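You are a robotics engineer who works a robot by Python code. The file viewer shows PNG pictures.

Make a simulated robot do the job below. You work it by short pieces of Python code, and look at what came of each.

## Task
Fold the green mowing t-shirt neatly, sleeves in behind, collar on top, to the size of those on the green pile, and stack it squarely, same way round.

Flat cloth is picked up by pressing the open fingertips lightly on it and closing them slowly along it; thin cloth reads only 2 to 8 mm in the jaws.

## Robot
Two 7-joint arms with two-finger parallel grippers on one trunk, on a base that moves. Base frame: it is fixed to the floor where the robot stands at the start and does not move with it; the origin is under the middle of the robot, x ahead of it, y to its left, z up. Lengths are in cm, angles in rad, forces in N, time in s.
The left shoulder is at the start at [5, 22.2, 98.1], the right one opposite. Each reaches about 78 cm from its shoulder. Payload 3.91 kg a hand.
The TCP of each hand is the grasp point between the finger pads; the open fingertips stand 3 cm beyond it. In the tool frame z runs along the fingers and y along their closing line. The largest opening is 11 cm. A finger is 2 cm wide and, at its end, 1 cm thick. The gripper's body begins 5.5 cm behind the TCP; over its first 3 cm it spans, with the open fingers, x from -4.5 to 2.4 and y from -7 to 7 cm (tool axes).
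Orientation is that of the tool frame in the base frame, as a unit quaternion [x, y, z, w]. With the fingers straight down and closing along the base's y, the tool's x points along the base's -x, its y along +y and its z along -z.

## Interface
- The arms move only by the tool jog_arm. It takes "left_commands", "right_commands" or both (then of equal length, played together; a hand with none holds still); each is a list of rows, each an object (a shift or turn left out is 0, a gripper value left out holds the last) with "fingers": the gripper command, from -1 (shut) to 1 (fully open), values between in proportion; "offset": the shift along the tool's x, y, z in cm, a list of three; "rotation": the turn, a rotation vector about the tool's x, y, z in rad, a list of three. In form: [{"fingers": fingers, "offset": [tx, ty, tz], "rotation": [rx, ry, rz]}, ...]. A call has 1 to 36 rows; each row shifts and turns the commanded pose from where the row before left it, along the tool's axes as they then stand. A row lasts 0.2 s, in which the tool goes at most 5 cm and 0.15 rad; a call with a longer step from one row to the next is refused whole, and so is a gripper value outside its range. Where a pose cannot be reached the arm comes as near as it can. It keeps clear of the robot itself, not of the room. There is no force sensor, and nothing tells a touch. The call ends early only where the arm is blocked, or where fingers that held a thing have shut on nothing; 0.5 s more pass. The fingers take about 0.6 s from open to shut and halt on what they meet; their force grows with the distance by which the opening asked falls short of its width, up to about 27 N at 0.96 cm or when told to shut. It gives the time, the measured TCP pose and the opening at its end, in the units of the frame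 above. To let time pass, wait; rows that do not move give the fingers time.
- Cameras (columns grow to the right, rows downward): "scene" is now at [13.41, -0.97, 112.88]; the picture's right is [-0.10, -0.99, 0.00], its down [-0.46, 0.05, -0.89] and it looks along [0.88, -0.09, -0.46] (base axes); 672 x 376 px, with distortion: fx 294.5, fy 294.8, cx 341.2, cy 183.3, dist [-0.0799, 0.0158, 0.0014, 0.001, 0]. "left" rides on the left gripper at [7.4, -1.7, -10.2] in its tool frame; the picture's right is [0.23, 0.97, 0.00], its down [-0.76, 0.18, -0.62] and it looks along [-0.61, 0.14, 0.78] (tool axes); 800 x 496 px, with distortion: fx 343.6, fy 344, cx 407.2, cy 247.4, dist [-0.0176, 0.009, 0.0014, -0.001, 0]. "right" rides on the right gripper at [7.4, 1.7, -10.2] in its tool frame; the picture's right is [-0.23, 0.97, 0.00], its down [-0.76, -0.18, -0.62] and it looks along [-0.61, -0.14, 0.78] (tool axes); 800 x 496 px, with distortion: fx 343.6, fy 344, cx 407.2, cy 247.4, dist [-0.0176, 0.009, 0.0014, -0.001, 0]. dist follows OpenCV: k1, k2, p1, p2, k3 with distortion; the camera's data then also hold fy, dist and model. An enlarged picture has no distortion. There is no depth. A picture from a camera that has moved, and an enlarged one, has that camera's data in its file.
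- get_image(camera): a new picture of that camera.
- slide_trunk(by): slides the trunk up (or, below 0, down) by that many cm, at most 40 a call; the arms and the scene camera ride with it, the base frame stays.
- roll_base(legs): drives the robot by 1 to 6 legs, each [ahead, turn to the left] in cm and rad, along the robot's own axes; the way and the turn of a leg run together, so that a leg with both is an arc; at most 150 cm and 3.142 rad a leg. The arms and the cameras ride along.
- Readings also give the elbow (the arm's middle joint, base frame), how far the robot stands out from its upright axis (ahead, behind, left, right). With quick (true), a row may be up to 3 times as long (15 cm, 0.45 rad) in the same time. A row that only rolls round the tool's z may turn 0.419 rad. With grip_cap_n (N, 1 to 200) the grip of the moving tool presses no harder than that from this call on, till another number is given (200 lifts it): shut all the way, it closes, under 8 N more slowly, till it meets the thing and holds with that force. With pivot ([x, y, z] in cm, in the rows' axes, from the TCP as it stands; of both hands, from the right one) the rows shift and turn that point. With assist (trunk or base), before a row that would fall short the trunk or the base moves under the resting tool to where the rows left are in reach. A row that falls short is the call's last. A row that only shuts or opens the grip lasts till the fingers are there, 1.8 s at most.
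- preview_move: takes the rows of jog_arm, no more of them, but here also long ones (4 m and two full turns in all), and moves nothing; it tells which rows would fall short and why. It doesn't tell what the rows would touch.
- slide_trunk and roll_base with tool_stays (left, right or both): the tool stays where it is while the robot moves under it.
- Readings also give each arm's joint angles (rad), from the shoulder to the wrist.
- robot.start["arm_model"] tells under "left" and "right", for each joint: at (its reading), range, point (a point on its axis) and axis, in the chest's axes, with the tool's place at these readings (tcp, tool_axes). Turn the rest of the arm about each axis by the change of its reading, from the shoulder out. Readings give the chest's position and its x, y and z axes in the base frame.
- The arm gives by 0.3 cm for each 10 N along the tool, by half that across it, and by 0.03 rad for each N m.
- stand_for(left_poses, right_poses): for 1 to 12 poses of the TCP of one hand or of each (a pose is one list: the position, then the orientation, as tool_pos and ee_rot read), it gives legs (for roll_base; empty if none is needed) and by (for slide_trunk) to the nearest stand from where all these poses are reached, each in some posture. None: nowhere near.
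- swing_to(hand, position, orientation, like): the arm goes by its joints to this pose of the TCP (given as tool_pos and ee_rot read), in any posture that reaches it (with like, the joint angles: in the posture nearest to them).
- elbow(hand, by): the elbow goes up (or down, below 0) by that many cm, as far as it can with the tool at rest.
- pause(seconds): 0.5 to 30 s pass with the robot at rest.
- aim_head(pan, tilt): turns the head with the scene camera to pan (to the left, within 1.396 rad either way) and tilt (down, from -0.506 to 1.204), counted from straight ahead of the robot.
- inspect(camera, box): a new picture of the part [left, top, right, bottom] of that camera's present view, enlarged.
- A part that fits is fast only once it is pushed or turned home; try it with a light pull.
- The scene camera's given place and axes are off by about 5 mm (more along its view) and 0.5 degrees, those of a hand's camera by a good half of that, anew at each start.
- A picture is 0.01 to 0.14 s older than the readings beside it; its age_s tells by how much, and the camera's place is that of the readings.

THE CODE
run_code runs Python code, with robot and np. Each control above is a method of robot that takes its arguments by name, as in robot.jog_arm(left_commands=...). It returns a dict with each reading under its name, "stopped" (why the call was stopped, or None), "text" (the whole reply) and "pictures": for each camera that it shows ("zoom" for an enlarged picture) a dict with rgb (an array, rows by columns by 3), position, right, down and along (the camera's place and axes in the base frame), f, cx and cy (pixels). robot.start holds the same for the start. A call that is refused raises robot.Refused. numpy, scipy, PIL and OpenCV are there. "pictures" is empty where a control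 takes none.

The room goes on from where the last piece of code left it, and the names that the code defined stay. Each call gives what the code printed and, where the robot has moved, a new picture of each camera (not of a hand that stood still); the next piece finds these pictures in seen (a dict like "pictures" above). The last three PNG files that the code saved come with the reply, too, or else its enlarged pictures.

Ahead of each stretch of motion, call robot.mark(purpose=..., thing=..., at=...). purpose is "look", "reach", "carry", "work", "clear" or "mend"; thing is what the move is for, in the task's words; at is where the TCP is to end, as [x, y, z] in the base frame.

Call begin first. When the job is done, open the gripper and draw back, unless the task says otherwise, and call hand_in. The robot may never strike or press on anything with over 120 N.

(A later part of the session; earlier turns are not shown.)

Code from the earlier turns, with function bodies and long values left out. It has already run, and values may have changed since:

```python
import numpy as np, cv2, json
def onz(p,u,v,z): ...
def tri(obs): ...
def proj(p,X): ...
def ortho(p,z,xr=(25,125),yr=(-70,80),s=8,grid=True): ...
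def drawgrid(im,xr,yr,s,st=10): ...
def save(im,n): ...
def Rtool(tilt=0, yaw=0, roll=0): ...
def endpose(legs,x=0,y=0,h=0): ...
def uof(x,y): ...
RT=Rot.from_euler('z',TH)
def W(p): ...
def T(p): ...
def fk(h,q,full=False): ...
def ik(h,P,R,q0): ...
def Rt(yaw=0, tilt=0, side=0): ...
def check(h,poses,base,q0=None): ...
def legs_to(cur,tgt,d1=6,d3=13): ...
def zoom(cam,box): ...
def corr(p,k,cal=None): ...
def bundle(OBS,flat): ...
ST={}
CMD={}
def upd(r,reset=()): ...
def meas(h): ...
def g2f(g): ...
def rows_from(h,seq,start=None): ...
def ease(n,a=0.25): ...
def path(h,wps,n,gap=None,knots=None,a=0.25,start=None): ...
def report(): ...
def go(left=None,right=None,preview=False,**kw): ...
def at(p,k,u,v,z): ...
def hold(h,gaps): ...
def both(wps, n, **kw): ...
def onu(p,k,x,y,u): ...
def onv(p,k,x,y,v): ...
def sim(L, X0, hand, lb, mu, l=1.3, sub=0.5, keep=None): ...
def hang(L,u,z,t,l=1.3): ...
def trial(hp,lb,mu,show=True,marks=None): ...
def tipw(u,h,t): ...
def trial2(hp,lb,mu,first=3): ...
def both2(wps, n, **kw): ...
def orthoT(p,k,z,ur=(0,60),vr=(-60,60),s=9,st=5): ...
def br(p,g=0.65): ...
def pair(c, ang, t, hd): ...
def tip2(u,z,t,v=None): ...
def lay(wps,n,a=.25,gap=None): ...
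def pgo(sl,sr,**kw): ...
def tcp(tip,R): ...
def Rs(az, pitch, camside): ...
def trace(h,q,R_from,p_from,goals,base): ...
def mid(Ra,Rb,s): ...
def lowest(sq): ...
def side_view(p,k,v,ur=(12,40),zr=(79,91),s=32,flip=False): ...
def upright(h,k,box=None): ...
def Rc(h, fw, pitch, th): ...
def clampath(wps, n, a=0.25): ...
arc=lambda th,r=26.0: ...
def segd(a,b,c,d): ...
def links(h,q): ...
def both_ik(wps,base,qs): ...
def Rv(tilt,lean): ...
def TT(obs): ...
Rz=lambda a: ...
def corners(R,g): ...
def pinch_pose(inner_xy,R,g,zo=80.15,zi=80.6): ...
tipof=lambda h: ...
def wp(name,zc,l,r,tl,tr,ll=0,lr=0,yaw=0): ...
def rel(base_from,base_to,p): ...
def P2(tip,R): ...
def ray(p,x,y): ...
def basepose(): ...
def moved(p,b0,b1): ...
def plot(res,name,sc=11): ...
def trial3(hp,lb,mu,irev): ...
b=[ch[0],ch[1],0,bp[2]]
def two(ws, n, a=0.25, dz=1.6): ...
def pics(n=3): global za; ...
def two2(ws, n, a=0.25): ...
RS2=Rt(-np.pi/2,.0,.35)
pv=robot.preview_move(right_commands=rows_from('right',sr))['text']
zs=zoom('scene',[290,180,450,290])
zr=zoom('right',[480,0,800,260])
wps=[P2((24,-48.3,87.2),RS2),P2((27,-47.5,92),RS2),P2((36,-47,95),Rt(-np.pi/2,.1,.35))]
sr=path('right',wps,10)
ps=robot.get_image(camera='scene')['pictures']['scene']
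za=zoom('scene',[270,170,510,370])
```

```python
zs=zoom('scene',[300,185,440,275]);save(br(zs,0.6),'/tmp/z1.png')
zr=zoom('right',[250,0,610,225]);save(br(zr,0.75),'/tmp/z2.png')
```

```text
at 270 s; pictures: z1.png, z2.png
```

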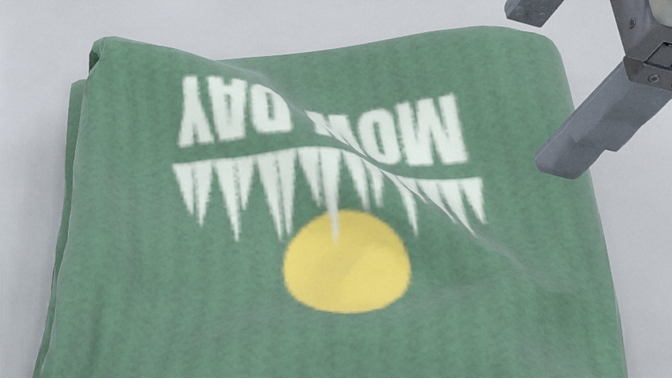

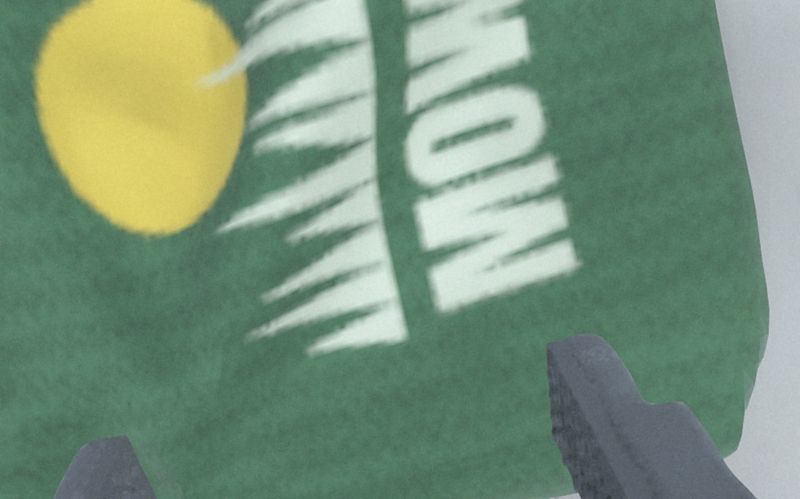

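```python
Z=corr(zs,'s');Rr=corr(zr,'r')
for nm,a_,b_ in[('M far right',(453,94),(580,266)),('M near right',(467,161),(441,311)),('grass base right',(481,178),(408,339)),('blade1',(484,225),(306,354)),('blade2',(475,236),(245,341)),('blade long',(417,236),(217,232)),('blade sun',(336,241),(196,86)),('O centre',(382,132),(476,137)),('W far',(350,116),(528,58))]:
    print(nm,TT([(Z,*a_),(Rr,*b_)]))
for z in(85,86,87): print(z,at(zr,'r',716,0,z),at(zr,'r',768,310,z),at(zr,'r',740,450,z),at(zs,'s',500,27,z),at(zs,'s',300,55,z),at(zs,'s',103,37,z))
```

```text
M far right (array([ 43.8, -45.4,  87. ]), ([0.03, 0.03],))
M near right (array([ 39.7, -45.6,  85.9]), ([0.04, 0.04],))
grass base right (array([ 38.6, -46.1,  85.9]), ([0.04, 0.04],))
blade1 (array([ 35.4, -45.8,  85.9]), ([0.08, 0.08],))
blade2 (array([ 33.8, -44.9,  87.1]), ([0.1, 0.1],))
blade long (array([ 33.9, -41.9,  87.1]), ([0.03, 0.03],))
blade sun (array([ 34.4, -38. ,  86.1]), ([0.09, 0.09],))
O centre (array([ 41.7, -41.2,  86.2]), ([0.06, 0.06],))
W far (array([ 43.6, -39.6,  85.5]), ([0.04, 0.04],))
85 [ 49.3  -39.33  85.  ] [ 50.06 -48.26  85.  ] [ 48.76 -52.61  85.  ] [ 51.4  -49.78  85.  ] [ 49.15 -37.15  85.  ] [ 50.97 -25.12  85.  ]
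86 [ 48.8  -39.54  86.  ] [ 49.53 -48.12  86.  ] [ 48.27 -52.3   86.  ] [ 50.33 -49.41  86.  ] [ 48.12 -37.03  86.  ] [ 49.91 -25.23  86.  ]
87 [ 48.29 -39.75  87.  ] [ 48.99 -47.98  87.  ] [ 47.79 -51.98  87.  ] [ 49.26 -49.05  87.  ] [ 47.1  -36.92  87.  ] [ 48.85 -25.34  87.  ]
at 270 s; pictures: none, as the robot has not moved
```

```python
RP=Rt(-np.pi/2+.78,.15,0)
nrm=np.array([.707,-.707,0]);c0=np.array([41,-37.3,0])
print(RP.apply([0,1,0]).round(2))
wps=[P2(c0-2.2*nrm+[0,0,91],RP),P2(c0-1.0*nrm+[0,0,87.3],RP),P2(c0+.6*nrm+[0,0,85.7],RP),P2(c0+2.0*nrm+[0,0,85.2],RP)]
sr=path('right',wps,16,gap=9,knots=np.array([0,.52,.74,.89,1]))
sr2=path('right',[P2(c0+2.1*nrm+[0,0,88.5],RP),P2((43,-43,94),Rt(-np.pi/2+.5,.2,.1))],7,start=sr[-1][:2])
robot.mark(purpose='work',thing='green mowing t-shirt',at=list(W(sr[-1][0])))
pv=robot.preview_move(right_commands=rows_from('right',sr+sr2))['text'];print(pv)
def look3():
    global za
    ps=robot.get_image(camera='scene')['pictures']['scene']
    save(orthoT(ps,'s',86,(8,56),(-60,-15),16),'/tmp/z2.png')
    za=zoom('scene',[270,170,510,370]);save(br(za,0.6),'/tmp/z1.png')
if 'every row is in reach' in pv:
    r=go(right=sr+sr2);look3()
```

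```text
[0.7  0.7  0.11]
every row is in reach
left at [ 23.27 -23.16  87.67] cmd [ 23.26 -23.02  87.61] rot err 0.003 gap 0.44 q [ 1.51  0.39 -2.39  1.63 -2.33 -0.23  1.88]
right at [ 42.35 -43.3   96.95] cmd [ 42.4  -43.29  96.93] rot err 0.006 gap 8.9 q [ 1.68  0.76 -2.02  1.47 -1.57  1.   -1.09]
t 275.3 chest [-16.35 -31.58 123.91] stopped None
at 275 s; pictures: scene, right, z2.png, z1.png
```

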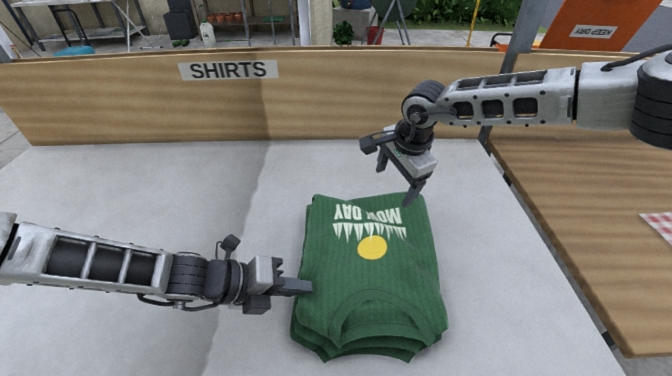

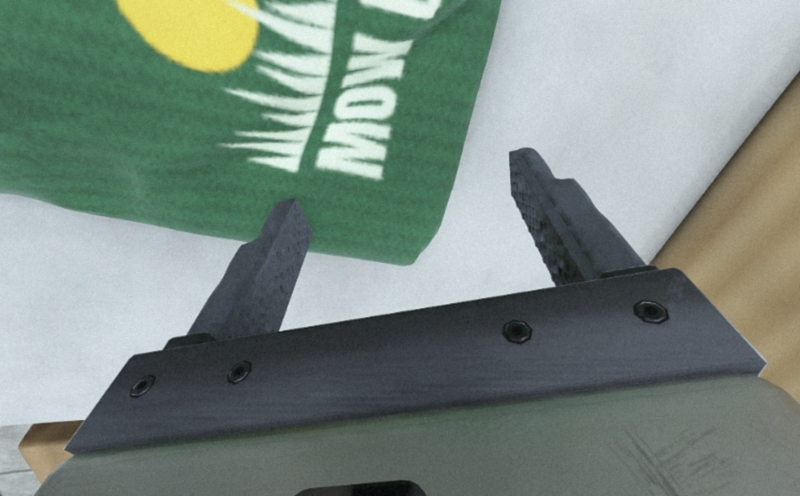

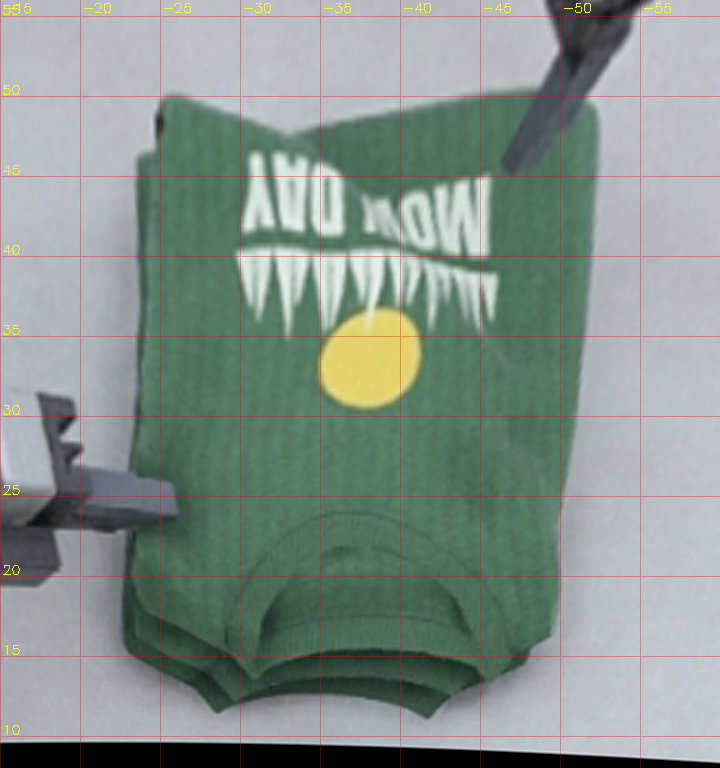

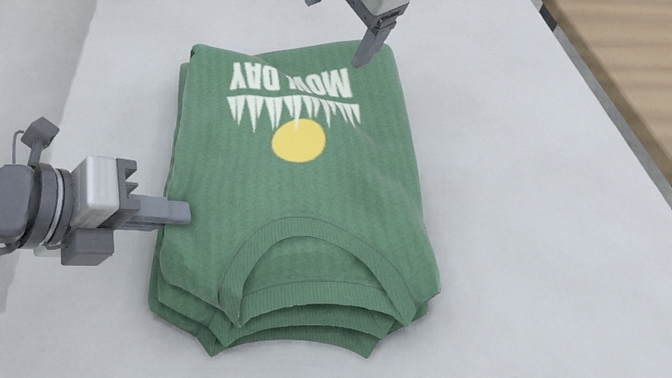

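```python
RQ=Rt(-np.pi/2+.3,.4,.1)
wps=[P2((44,-32,93),RQ),P2((44.8,-29,88.6),RQ),P2((45.5,-27.3,85.9),RQ),P2((45.9,-25.9,85.2),RQ)]
sr=path('right',wps,15,gap=1.0,knots=np.array([0,.42,.68,.88,1]))
sr=[(p,R,g) for (p,R,_),g in zip(sr,np.interp(np.arange(15),[0,6],[8.2,1.5]))]
pL,RL_=CMD['left'];zl_=RL_.apply([0,0,1])
sl=[(pL,RL_,None)]*13+[(pL+[0,0,.15],RL_,1.5),(pL+[0,0,.35],RL_,2.2),(pL+[0,0,.45],RL_,2.4)]
out=path('left',[(pL+[0,3.2,.9],RL_),(pL+[-1,8,4.5],RL_),(pL+[-4,14,12],Rv(.25,-.5))],13,start=sl[-1][:2]);sl+=out
sr+=[(sr[-1][0],RQ,None)]*6
sr+=path('right',[P2((45.6,-26.2,88.5),RQ),P2((41,-36,97),Rt(-np.pi/2+.2,.25,.2))],len(sl)-len(sr),start=sr[-1][:2])
print(len(sl),len(sr))
robot.mark(purpose='work',thing='green mowing t-shirt',at=list(W(tcp((45.9,-25.9,85.2),RQ))))
r=pgo(sl,sr)
if r: look3()
```

```text
29 29
left hand would fall short: row 23, 24, 25, 26, 27, 28 (row 23: joint 3, 5 at its end (1 is at the shoulder); short by 0.9 cm and 0.035 rad; another posture of the arm reaches the last pose; with assist the robot looks for a place from which the rows are in reach)
at 275 s; pictures: scene
```

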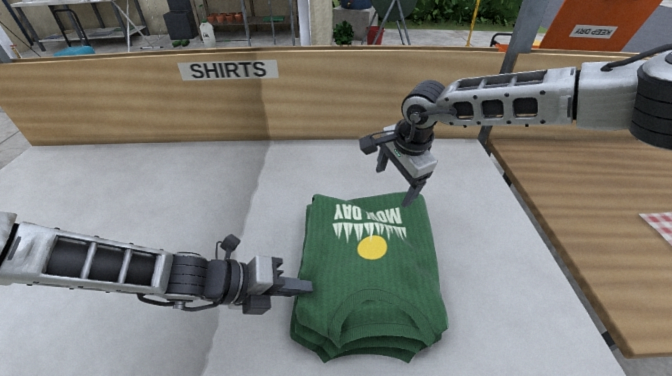

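```python
base_sl=sl[:16]
for nm,ws in[('same R',[(pL+[0,3.2,.9],RL_),(pL+[-1,7,4.5],RL_),(pL+[-3,11,11],RL_)]),
             ('up',[(pL+[0,3.2,1.2],RL_),(pL+[-1,5.5,6],RL_),(pL+[-4,8,15],Rv(.3,-.75))]),
             ('back',[(pL+[0,3.2,1.2],RL_),(pL+[-2,6,6],Rv(.3,-.85)),(pL+[-7,10,15],Rv(.4,-.7))])]:
    t=base_sl+path('left',ws,13,start=base_sl[-1][:2])
    print(nm,robot.preview_move(left_commands=rows_from('left',t),right_commands=rows_from('right',sr))['text'])
```

```text
same R left hand would fall short: row 28 (row 28: joint 3, 5 at its end (1 is at the shoulder); short by 0.8 cm and 0.0 rad; another posture of the arm reaches the last pose; with assist the robot looks for a place from which the rows are in reach)
up left hand would fall short: row 26, 27, 28 (row 26: joint 3, 5 at its end (1 is at the shoulder); short by 0.6 cm and 0.017 rad; another posture of the arm reaches the last pose; with assist the robot looks for a place from which the rows are in reach)
back left hand would fall short: row 26, 27, 28, 29 (row 26: joint 3 at its end (1 is at the shoulder); short by 1.6 cm and 0.017 rad; another posture of the arm reaches the last pose; with assist the robot looks for a place from which the rows are in reach)
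at 275 s; pictures: scene
```

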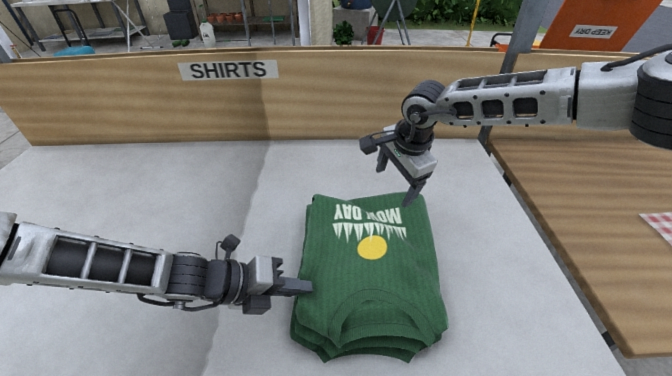

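```python
sl=base_sl+path('left',[(pL+[0,3.2,.9],RL_),(pL+[0,6,3.5],Rv(.25,-.95)),(pL+[0,8,8],Rv(.25,-1.0))],13,start=base_sl[-1][:2])
r=pgo(sl,sr)
if r: look3()
```

```text
every row is in reach
left at [ 23.2  -15.1   95.67] cmd [ 23.26 -15.02  95.61] rot err 0.004 gap 2.24 q [ 1.78  0.59 -2.56  1.75 -2.51 -0.48  2.1 ]
right at [ 40.15 -36.52  99.92] cmd [ 40.26 -36.58  99.85] rot err 0.007 gap 1.46 q [ 1.7   0.7  -1.96  1.59 -1.63  0.98 -0.58]
t 281.6 chest [-16.36 -31.57 124.02] stopped None
at 282 s; pictures: scene, right, left, z2.png, z1.png
```

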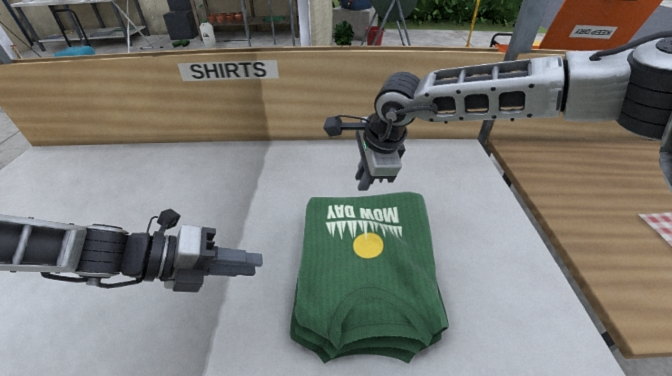

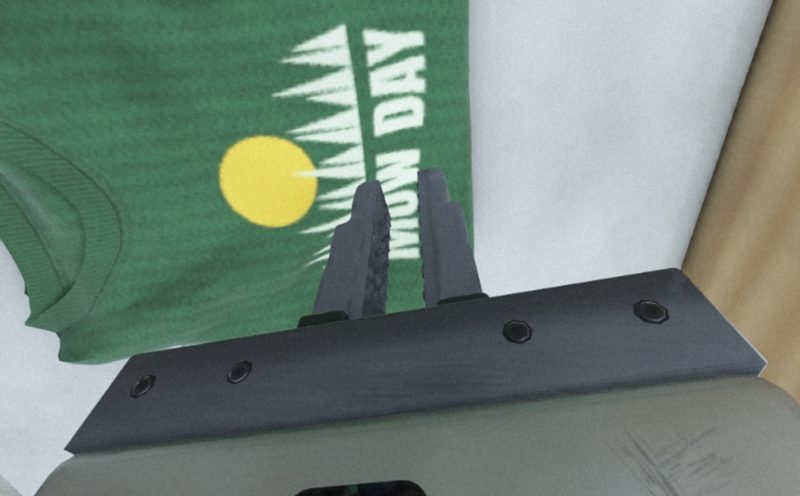

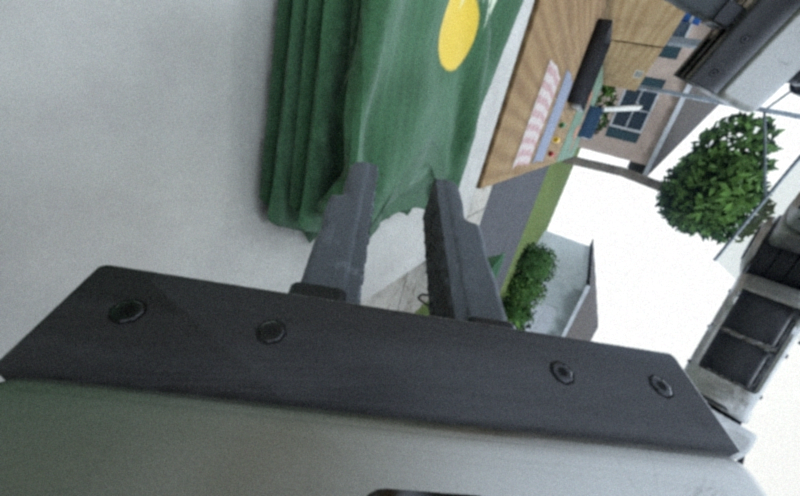

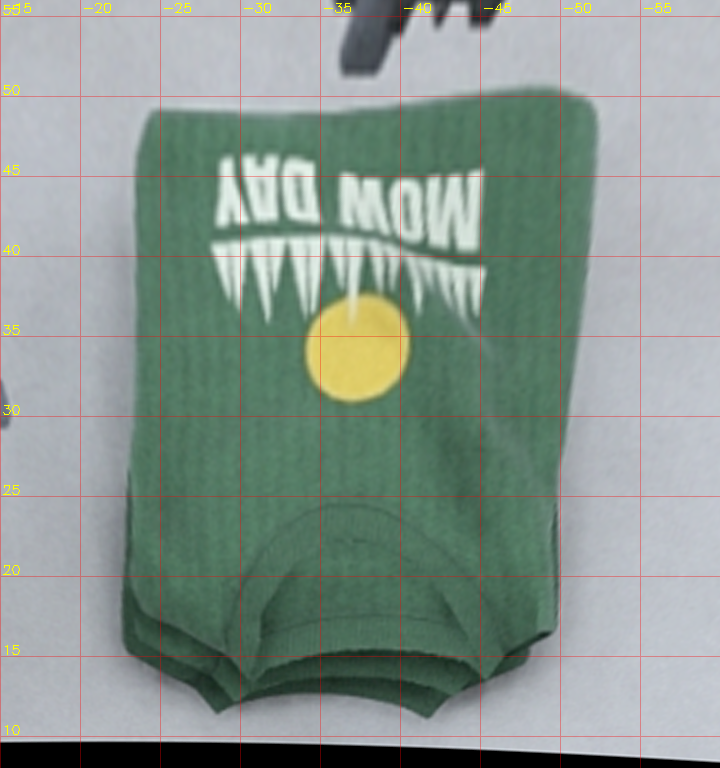

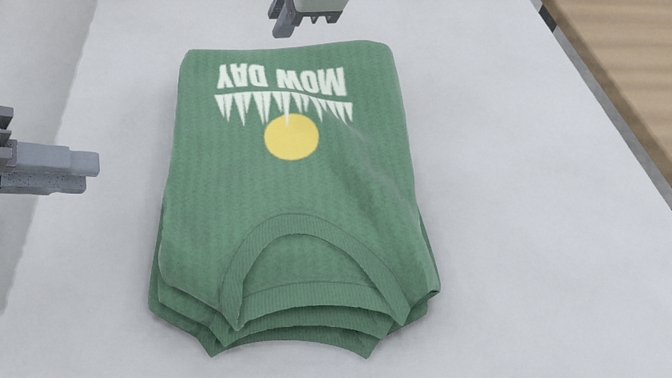

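```python
zs=zoom('scene',[280,180,470,370]);save(br(zs,0.6),'/tmp/z1.png')
zr=zoom('right',[0,0,500,380]);save(br(zr,0.75),'/tmp/z2.png')
zl=zoom('left',[250,0,560,260]);save(br(zl,0.55),'/tmp/z3.png')
```

```text
at 282 s; pictures: z1.png, z2.png, z3.png
```

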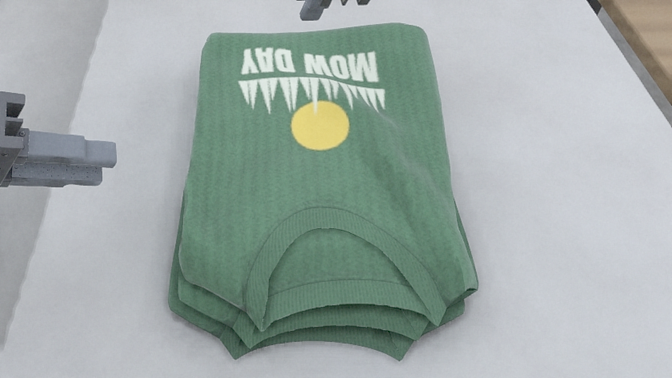

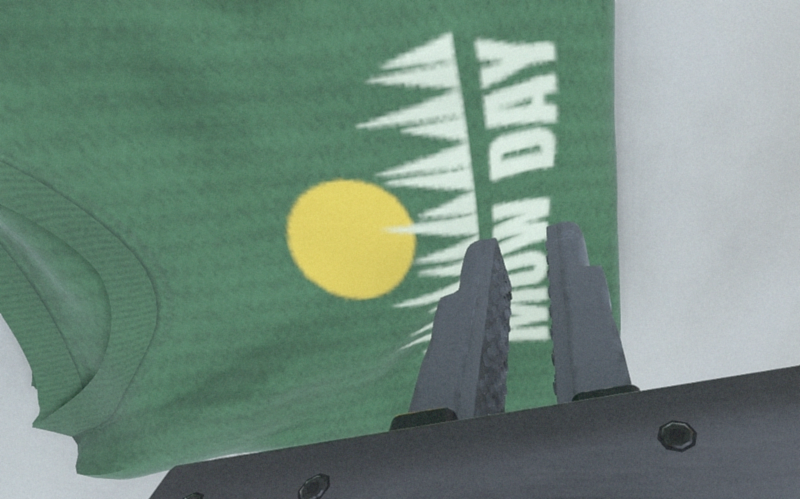

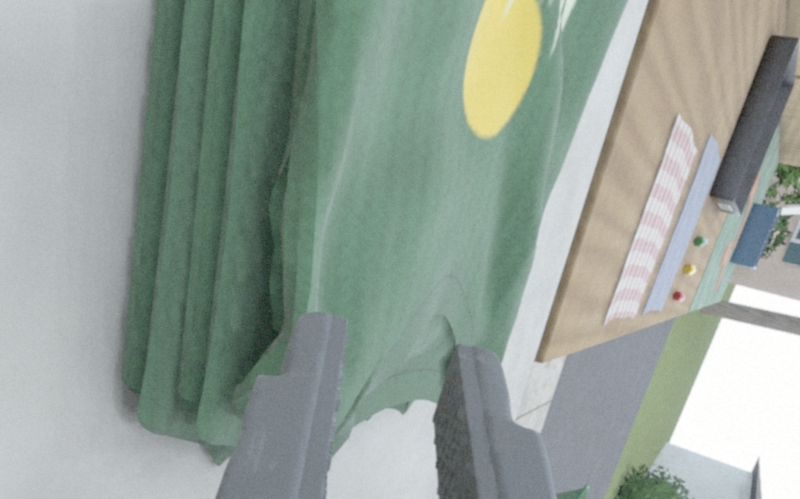

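```python
Z=corr(zs,'s');Rr=corr(zr,'r');L=corr(zl,'l')
for nm,a_,b_ in[('Y far',(244,49),(556,42)),('Y near',(239,73),(475,39)),('grass left',(237,82),(451,33)),('blade l1',(250,106),(381,66)),('blade l2',(253,112),(366,82)),('blade l3',(271,115),(356,127)),('blade l4',(294,112),(376,175)),('blade sun',(317,117),(383,230)),('blade r',(352,109),(394,306)),('blade r2',(377,116),(400,349)),('M near',(379,82),(513,341)),('neck R',(437,327),(34,426)),('sh R',(467,290),(78,473))]:
    print(nm,TT([(Z,*a_),(Rr,*b_)]))
print('sun bottom',TT([(Z,320,150),(L,484,138)]),'collar front',TT([(Z,320,229),(L,444,317)]),'sh L',TT([(Z,187,279),(L,236,408)]))
for px,py in[(316,0),(316,120),(313,220),(310,300),(297,30),(273,190),(272,320),(360,50),(325,210)]:
    o,d=ray(L,px,py);o2=T(o);d=T(o+d)-o2
    print((px,py),[np.round(o2+d*(v-o2[1])/d[1],1)[[0,2]].tolist() for v in(-23.3,-24.5,-26)])
for px,py in[(562,80),(545,195),(528,275),(505,345)]:
    o,d=ray(L,px,py);o2=T(o);d=T(o+d)-o2
    print((px,py),[np.round(o2+d*(v-o2[1])/d[1],1)[[0,2]].tolist() for v in(-44,-46,-48)])
```

```text
Y far (array([ 45.6, -28.9,  86.4]), ([0.05, 0.05],))
Y near (array([ 41.7, -28.5,  86.3]), ([0.16, 0.16],))
grass left (array([ 40.6, -28.2,  85.9]), ([0.11, 0.11],))
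blade l1 (array([ 37.1, -29.5,  85.7]), ([0.1, 0.1],))
blade l2 (array([ 36.3, -30. ,  85.7]), ([0.03, 0.03],))
blade l3 (array([ 35.4, -32. ,  86.2]), ([0.04, 0.04],))
blade l4 (array([ 35.8, -34.4,  86.1]), ([0.2, 0.2],))
blade sun (array([ 35.5, -37.2,  85.6]), ([0.04, 0.04],))
blade r (array([ 35.3, -41. ,  87.2]), ([0.01, 0.01],))
blade r2 (array([ 35. , -43.9,  86.4]), ([0.16, 0.16],))
M near (array([ 42.1, -45.8,  84.2]), ([0.41, 0.41],))
neck R (array([ 14. , -45.9,  84.3]), ([0.05, 0.05],))
sh R (array([ 16.2, -48.5,  86.3]), ([0.1, 0.1],))
sun bottom (array([ 30.6, -37.1,  86.2]), ([0.05, 0.05],)) collar front (array([ 21.9, -36.3,  86.7]), ([0.15, 0.15],)) sh L (array([ 18.3, -23.9,  84.4]), ([0.04, 0.04],))
(316, 0) [[32.0, 85.9], [32.3, 85.0], [32.6, 83.8]]
(316, 120) [[28.9, 86.6], [28.9, 85.7], [29.0, 84.6]]
(313, 220) [[26.0, 87.1], [25.9, 86.2], [25.8, 85.1]]
(310, 300) [[23.5, 87.5], [23.2, 86.6], [22.9, 85.6]]
(297, 30) [[31.2, 85.4], [31.4, 84.4], [31.7, 83.2]]
(273, 190) [[26.5, 85.3], [26.5, 84.3], [26.4, 83.1]]
(272, 320) [[22.4, 86.0], [22.0, 85.1], [21.6, 83.9]]
(360, 50) [[30.9, 87.8], [31.1, 86.9], [31.4, 85.9]]
(325, 210) [[26.4, 87.5], [26.3, 86.6], [26.2, 85.6]]
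(562, 80) [[34.7, 86.8], [35.1, 86.1], [35.4, 85.4]]
(545, 195) [[29.0, 87.7], [29.1, 87.0], [29.1, 86.4]]
(528, 275) [[24.6, 88.1], [24.4, 87.4], [24.3, 86.8]]
(505, 345) [[20.2, 87.9], [19.8, 87.3], [19.5, 86.6]]
at 282 s; pictures: none, as the robot has not moved
```

```python
q0=np.array(ST['left_joint angles']);Rb=Rz(b[3]);cb=np.array([b[0],b[1],124.0])
Rgoal=Rv(.3,-.35);pg=np.array([13,0,105.])
qg=np.array([1.6,.9,-1.7,2.2,-1.7,.9,1.0])
for _ in range(3): qg,e=ik('left',Rb.inv().apply(pg-cb),Rb.inv()*Rgoal,qg)
print(qg.round(2),e)
for s in np.linspace(0,1,7):
    P,Q=fk('left',q0+(qg-q0)*s);print((cb+Rb.apply(P+3*Q[:,2])).round(1),Rb.apply(Q[:,2]).round(2))
```

```text
[ 1.42  1.43 -1.49  2.27 -1.52  1.09  0.63] 0.004074067432473281
[ 23.9 -17.6  94. ] [ 0.25 -0.81 -0.53]
[ 27.3 -16.3  95.9] [ 0.45 -0.73 -0.51]
[ 28.6 -13.3  97.3] [ 0.57 -0.61 -0.55]
[27.8 -9.7 98.5] [ 0.6  -0.5  -0.63]
[24.8 -6.2 99.5] [ 0.55 -0.41 -0.73]
[ 20.1  -3.3 100.7] [ 0.44 -0.36 -0.82]
[ 13.9  -1.  102.3] [ 0.3  -0.33 -0.9 ]
at 282 s; pictures: none, as the robot has not moved
```

```python
robot.mark(purpose='clear',thing='green mowing t-shirt',at=list(W(pg)))
r=robot.swing_to(hand='left',position=[float(x) for x in W(pg)],orientation=[float(x) for x in (RT*Rgoal).as_quat()],like=[float(x) for x in qg]);upd(r,('left',));report()
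R1=Rt(-np.pi/2+.19,0,.15);R2=Rt(-np.pi/2,0,.1)
s1=path('right',[P2((27,-44,92),R1),P2((25.1,-45.6,87.6),R1),P2((25,-46.6,84.8),R1)],15,knots=np.array([0,.62,.84,1]))
s1=[(p,R,g) for (p,R,_),g in zip(s1,np.interp(np.arange(15),[0,7],[2.5,9.2]))]
s1+=[(s1[-1][0],R1,None)]*2
s2=path('right',[P2((25,-46.4,88.5),R1),P2((26,-38,92),mid(R1,R2,.5)),P2((26.8,-28.5,91),R2)],12,start=s1[-1][:2])
robot.mark(purpose='work',thing='green mowing t-shirt',at=list(W(s1[-1][0])))
sr=s1+s2
sl=[(CMD['left'][0],CMD['left'][1],g) for g in np.interp(np.arange(len(sr)),[0,4],[4,11])]
r=pgo(sl,sr)
if r: look3()
```

```text
left at [ 12.96   0.03 105.02] cmd [ 12.96   0.03 105.02] rot err 0.000 gap 2.24 q [ 1.38  1.43 -1.44  2.27 -1.51  1.1   0.63]
right at [ 40.15 -36.54  99.88] cmd [ 40.26 -36.58  99.85] rot err 0.005 gap 1.46 q [ 1.71  0.7  -1.96  1.6  -1.63  0.98 -0.58]
t 284.2 chest [-16.34 -31.59 123.86] stopped None
every row is in reach
left at [ 13.06   0.07 104.99] cmd [ 12.96   0.03 105.02] rot err 0.000 gap 11.0 q [ 1.38  1.42 -1.45  2.26 -1.52  1.09  0.63]
right at [ 26.67 -28.79  94.  ] cmd [ 26.8  -28.8   93.99] rot err 0.004 gap 9.2 q [ 1.58  0.47 -1.96  1.74 -1.62  1.09 -0.06]
t 290.3 chest [-16.35 -31.56 124.13] stopped None
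at 290 s; pictures: scene, right, left, z2.png, z1.png
```

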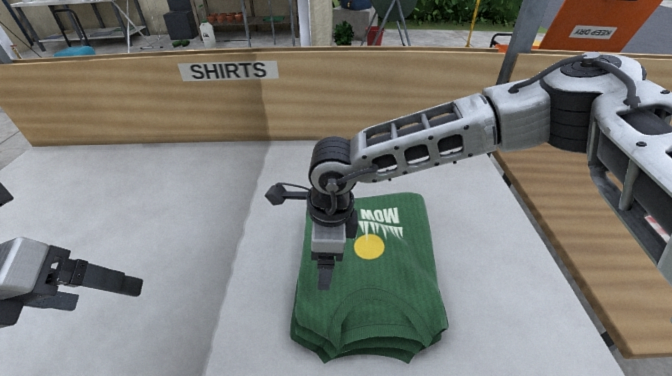

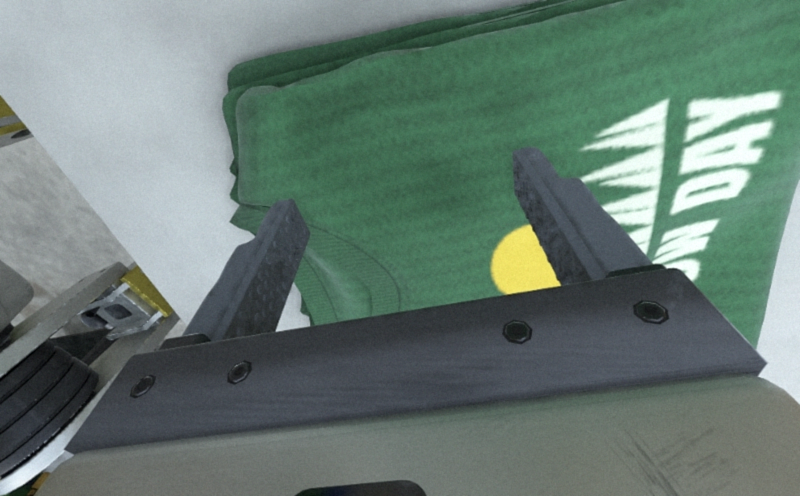

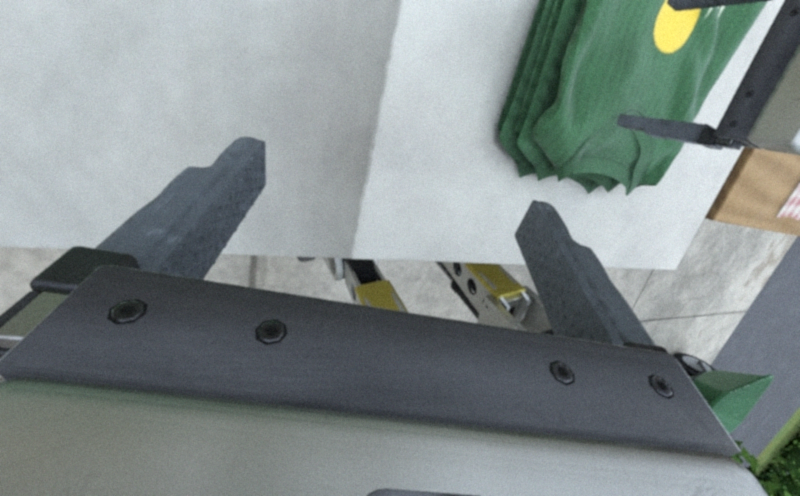

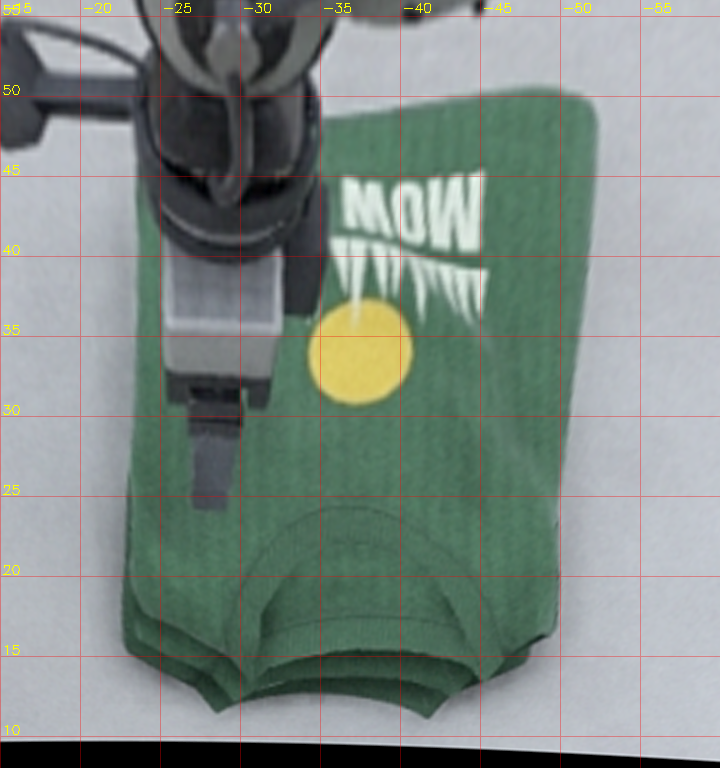

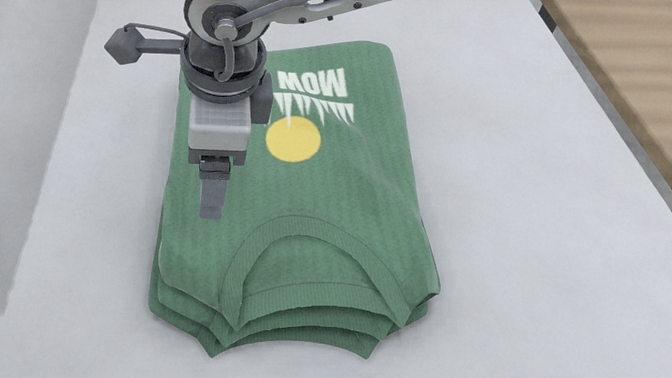

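```python
s1=path('right',[P2((28.3,-26.3,88),R2),P2((28.5,-25.6,84.9),R2)],8)
s1+=[(s1[-1][0],R2,None)]*2
robot.mark(purpose='work',thing='green mowing t-shirt',at=list(W(s1[-1][0])))
r=go(right=s1)
R3=Rt(-np.pi/2,.1,.55)
s2=path('right',[P2((28.5,-25.9,89.5),R2),P2((26,-38,98),mid(R2,R3,.3)),P2((22,-63,102),R3)],18,gap=11)
pv=robot.preview_move(right_commands=rows_from('right',s2))['text'];print(pv)
if not r['stopped'] and 'every row is in reach' in pv:
    robot.mark(purpose='clear',thing='green mowing t-shirt',at=list(W(s2[-1][0])))
    r=go(right=s2);look3()
```

```text
left at [ 13.04   0.05 104.99] cmd [ 12.96   0.03 105.02] rot err 0.000 gap 11.0 q [ 1.38  1.42 -1.45  2.26 -1.51  1.1   0.63]
right at [ 28.36 -25.9   87.98] cmd [ 28.5  -25.9   87.89] rot err 0.005 gap 9.2 q [ 1.47  0.33 -2.    1.5  -1.64  1.   -0.12]
t 292.4 chest [-16.37 -31.6  123.84] stopped None
every row is in reach
left at [ 13.05   0.05 104.98] cmd [ 12.96   0.03 105.02] rot err 0.000 gap 11.0 q [ 1.38  1.42 -1.45  2.26 -1.51  1.09  0.63]
right at [ 21.59 -64.57 104.63] cmd [ 21.7  -64.56 104.54] rot err 0.004 gap 10.88 q [ 1.86  1.96 -1.88  2.02 -1.19  1.32 -1.28]
t 296.4 chest [-16.35 -31.58 123.94] stopped None
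at 296 s; pictures: scene, right, z2.png, z1.png
```

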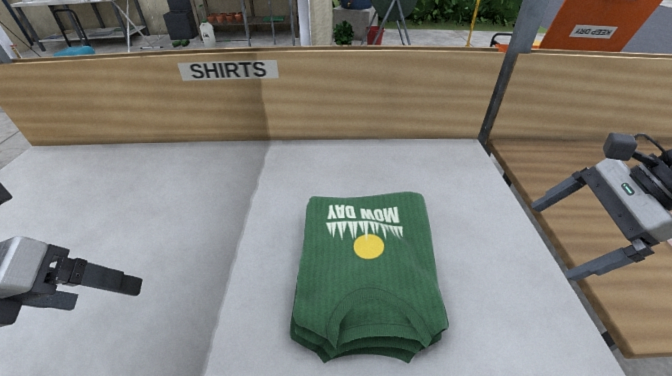

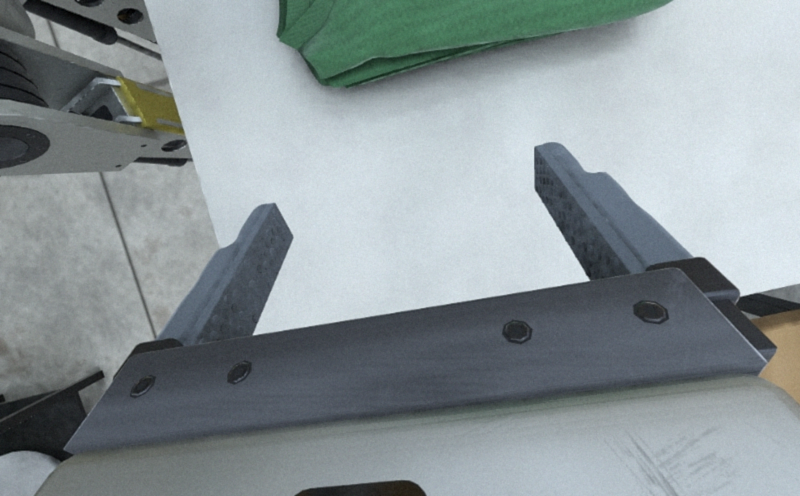

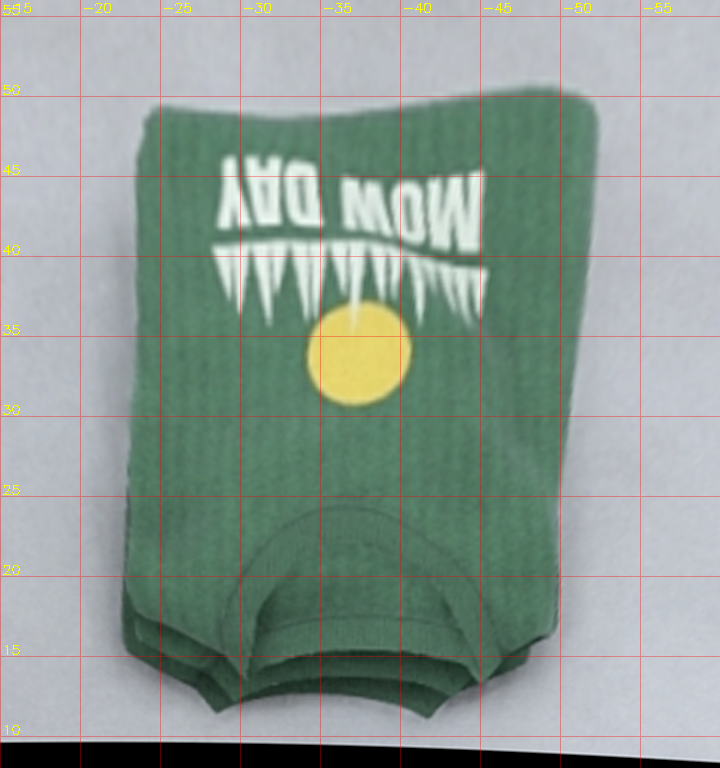

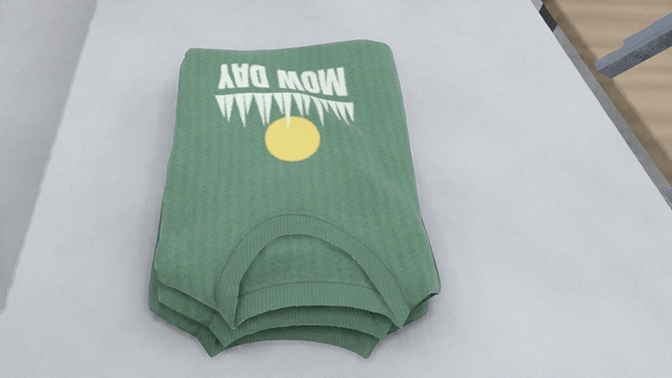

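```python
zr=zoom('right',[260,0,700,140]);save(br(zr,0.65),'/tmp/z2.png')
zl=zoom('left',[480,0,800,210]);save(br(zl,0.6),'/tmp/z3.png')
zs=zoom('scene',[280,180,470,370]);save(br(zs,0.65),'/tmp/z1.png')
P={n:at(zs,'s',x,y,z)[:2].round(1) for n,x,y,z in[('far left',208,34,86.3),('far right',424,30,87),('far mid',300,35,86.3),('shoulder left',180,277,84.6),('shoulder right',468,290,86),('neck left',261,331,84.6),('neck right',436,326,84.5),('mid left',192,160,85.7),('mid right',449,160,85.7)]}
print(P)
print('width near/mid/far',P['shoulder left'][1]-P['shoulder right'][1],P['mid left'][1]-P['mid right'][1],P['far left'][1]-P['far right'][1],'length',(P['far left'][0]+P['far right'][0])/2-(P['neck left'][0]+P['neck right'][0])/2)
```

```text
{'far left': array([ 48.4, -24.2]), 'far right': array([ 47.9, -51.9]), 'far mid': array([ 48., -36.]), 'shoulder left': array([ 18.5, -23.4]), 'shoulder right': array([ 16.3, -48.7]), 'neck left': array([ 13.8, -30.7]), 'neck right': array([ 14. , -45.7]), 'mid left': array([ 30. , -23.6]), 'mid right': array([ 29.5, -50.6])}
width near/mid/far 25.300000000000004 27.0 27.7 length 34.25
at 296 s; pictures: z2.png, z3.png, z1.png
```

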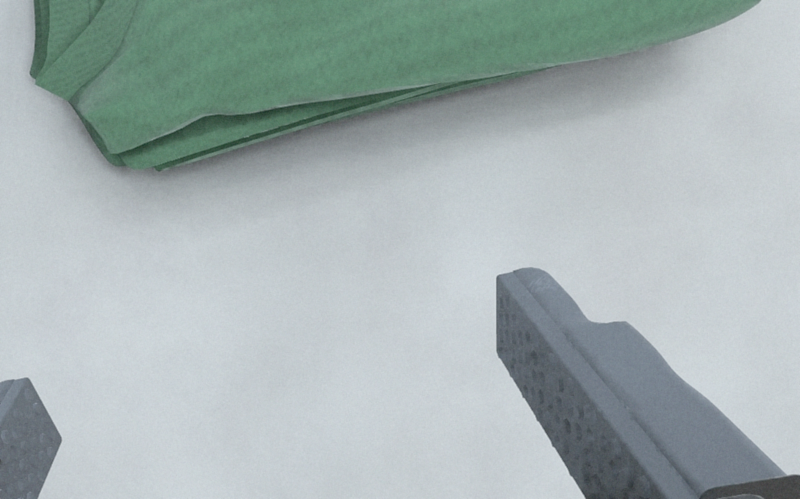

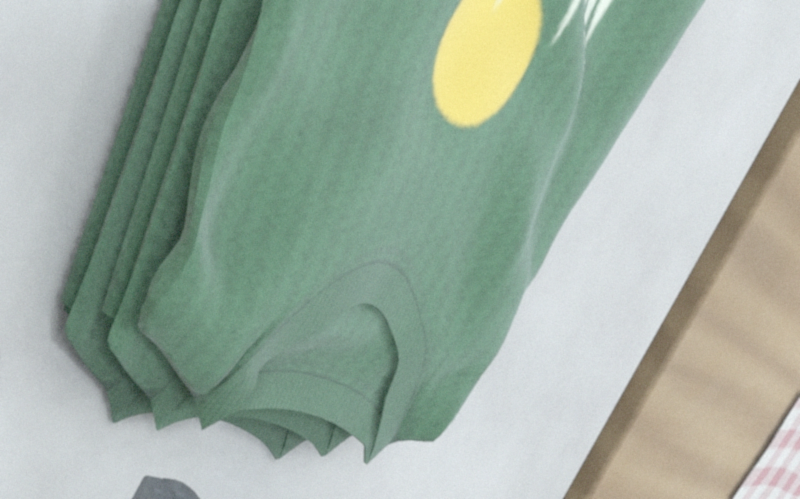

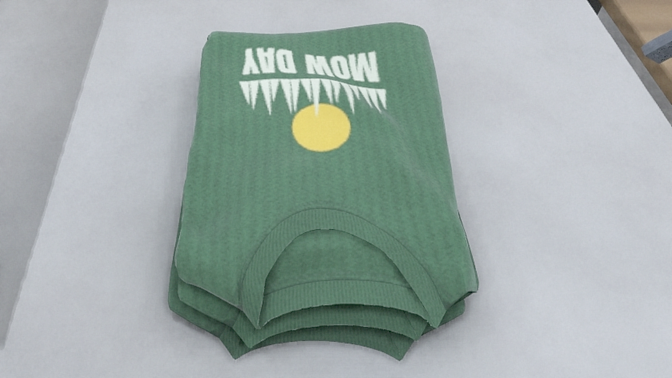

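Request:
hand_in()

```text
Handed in.
```

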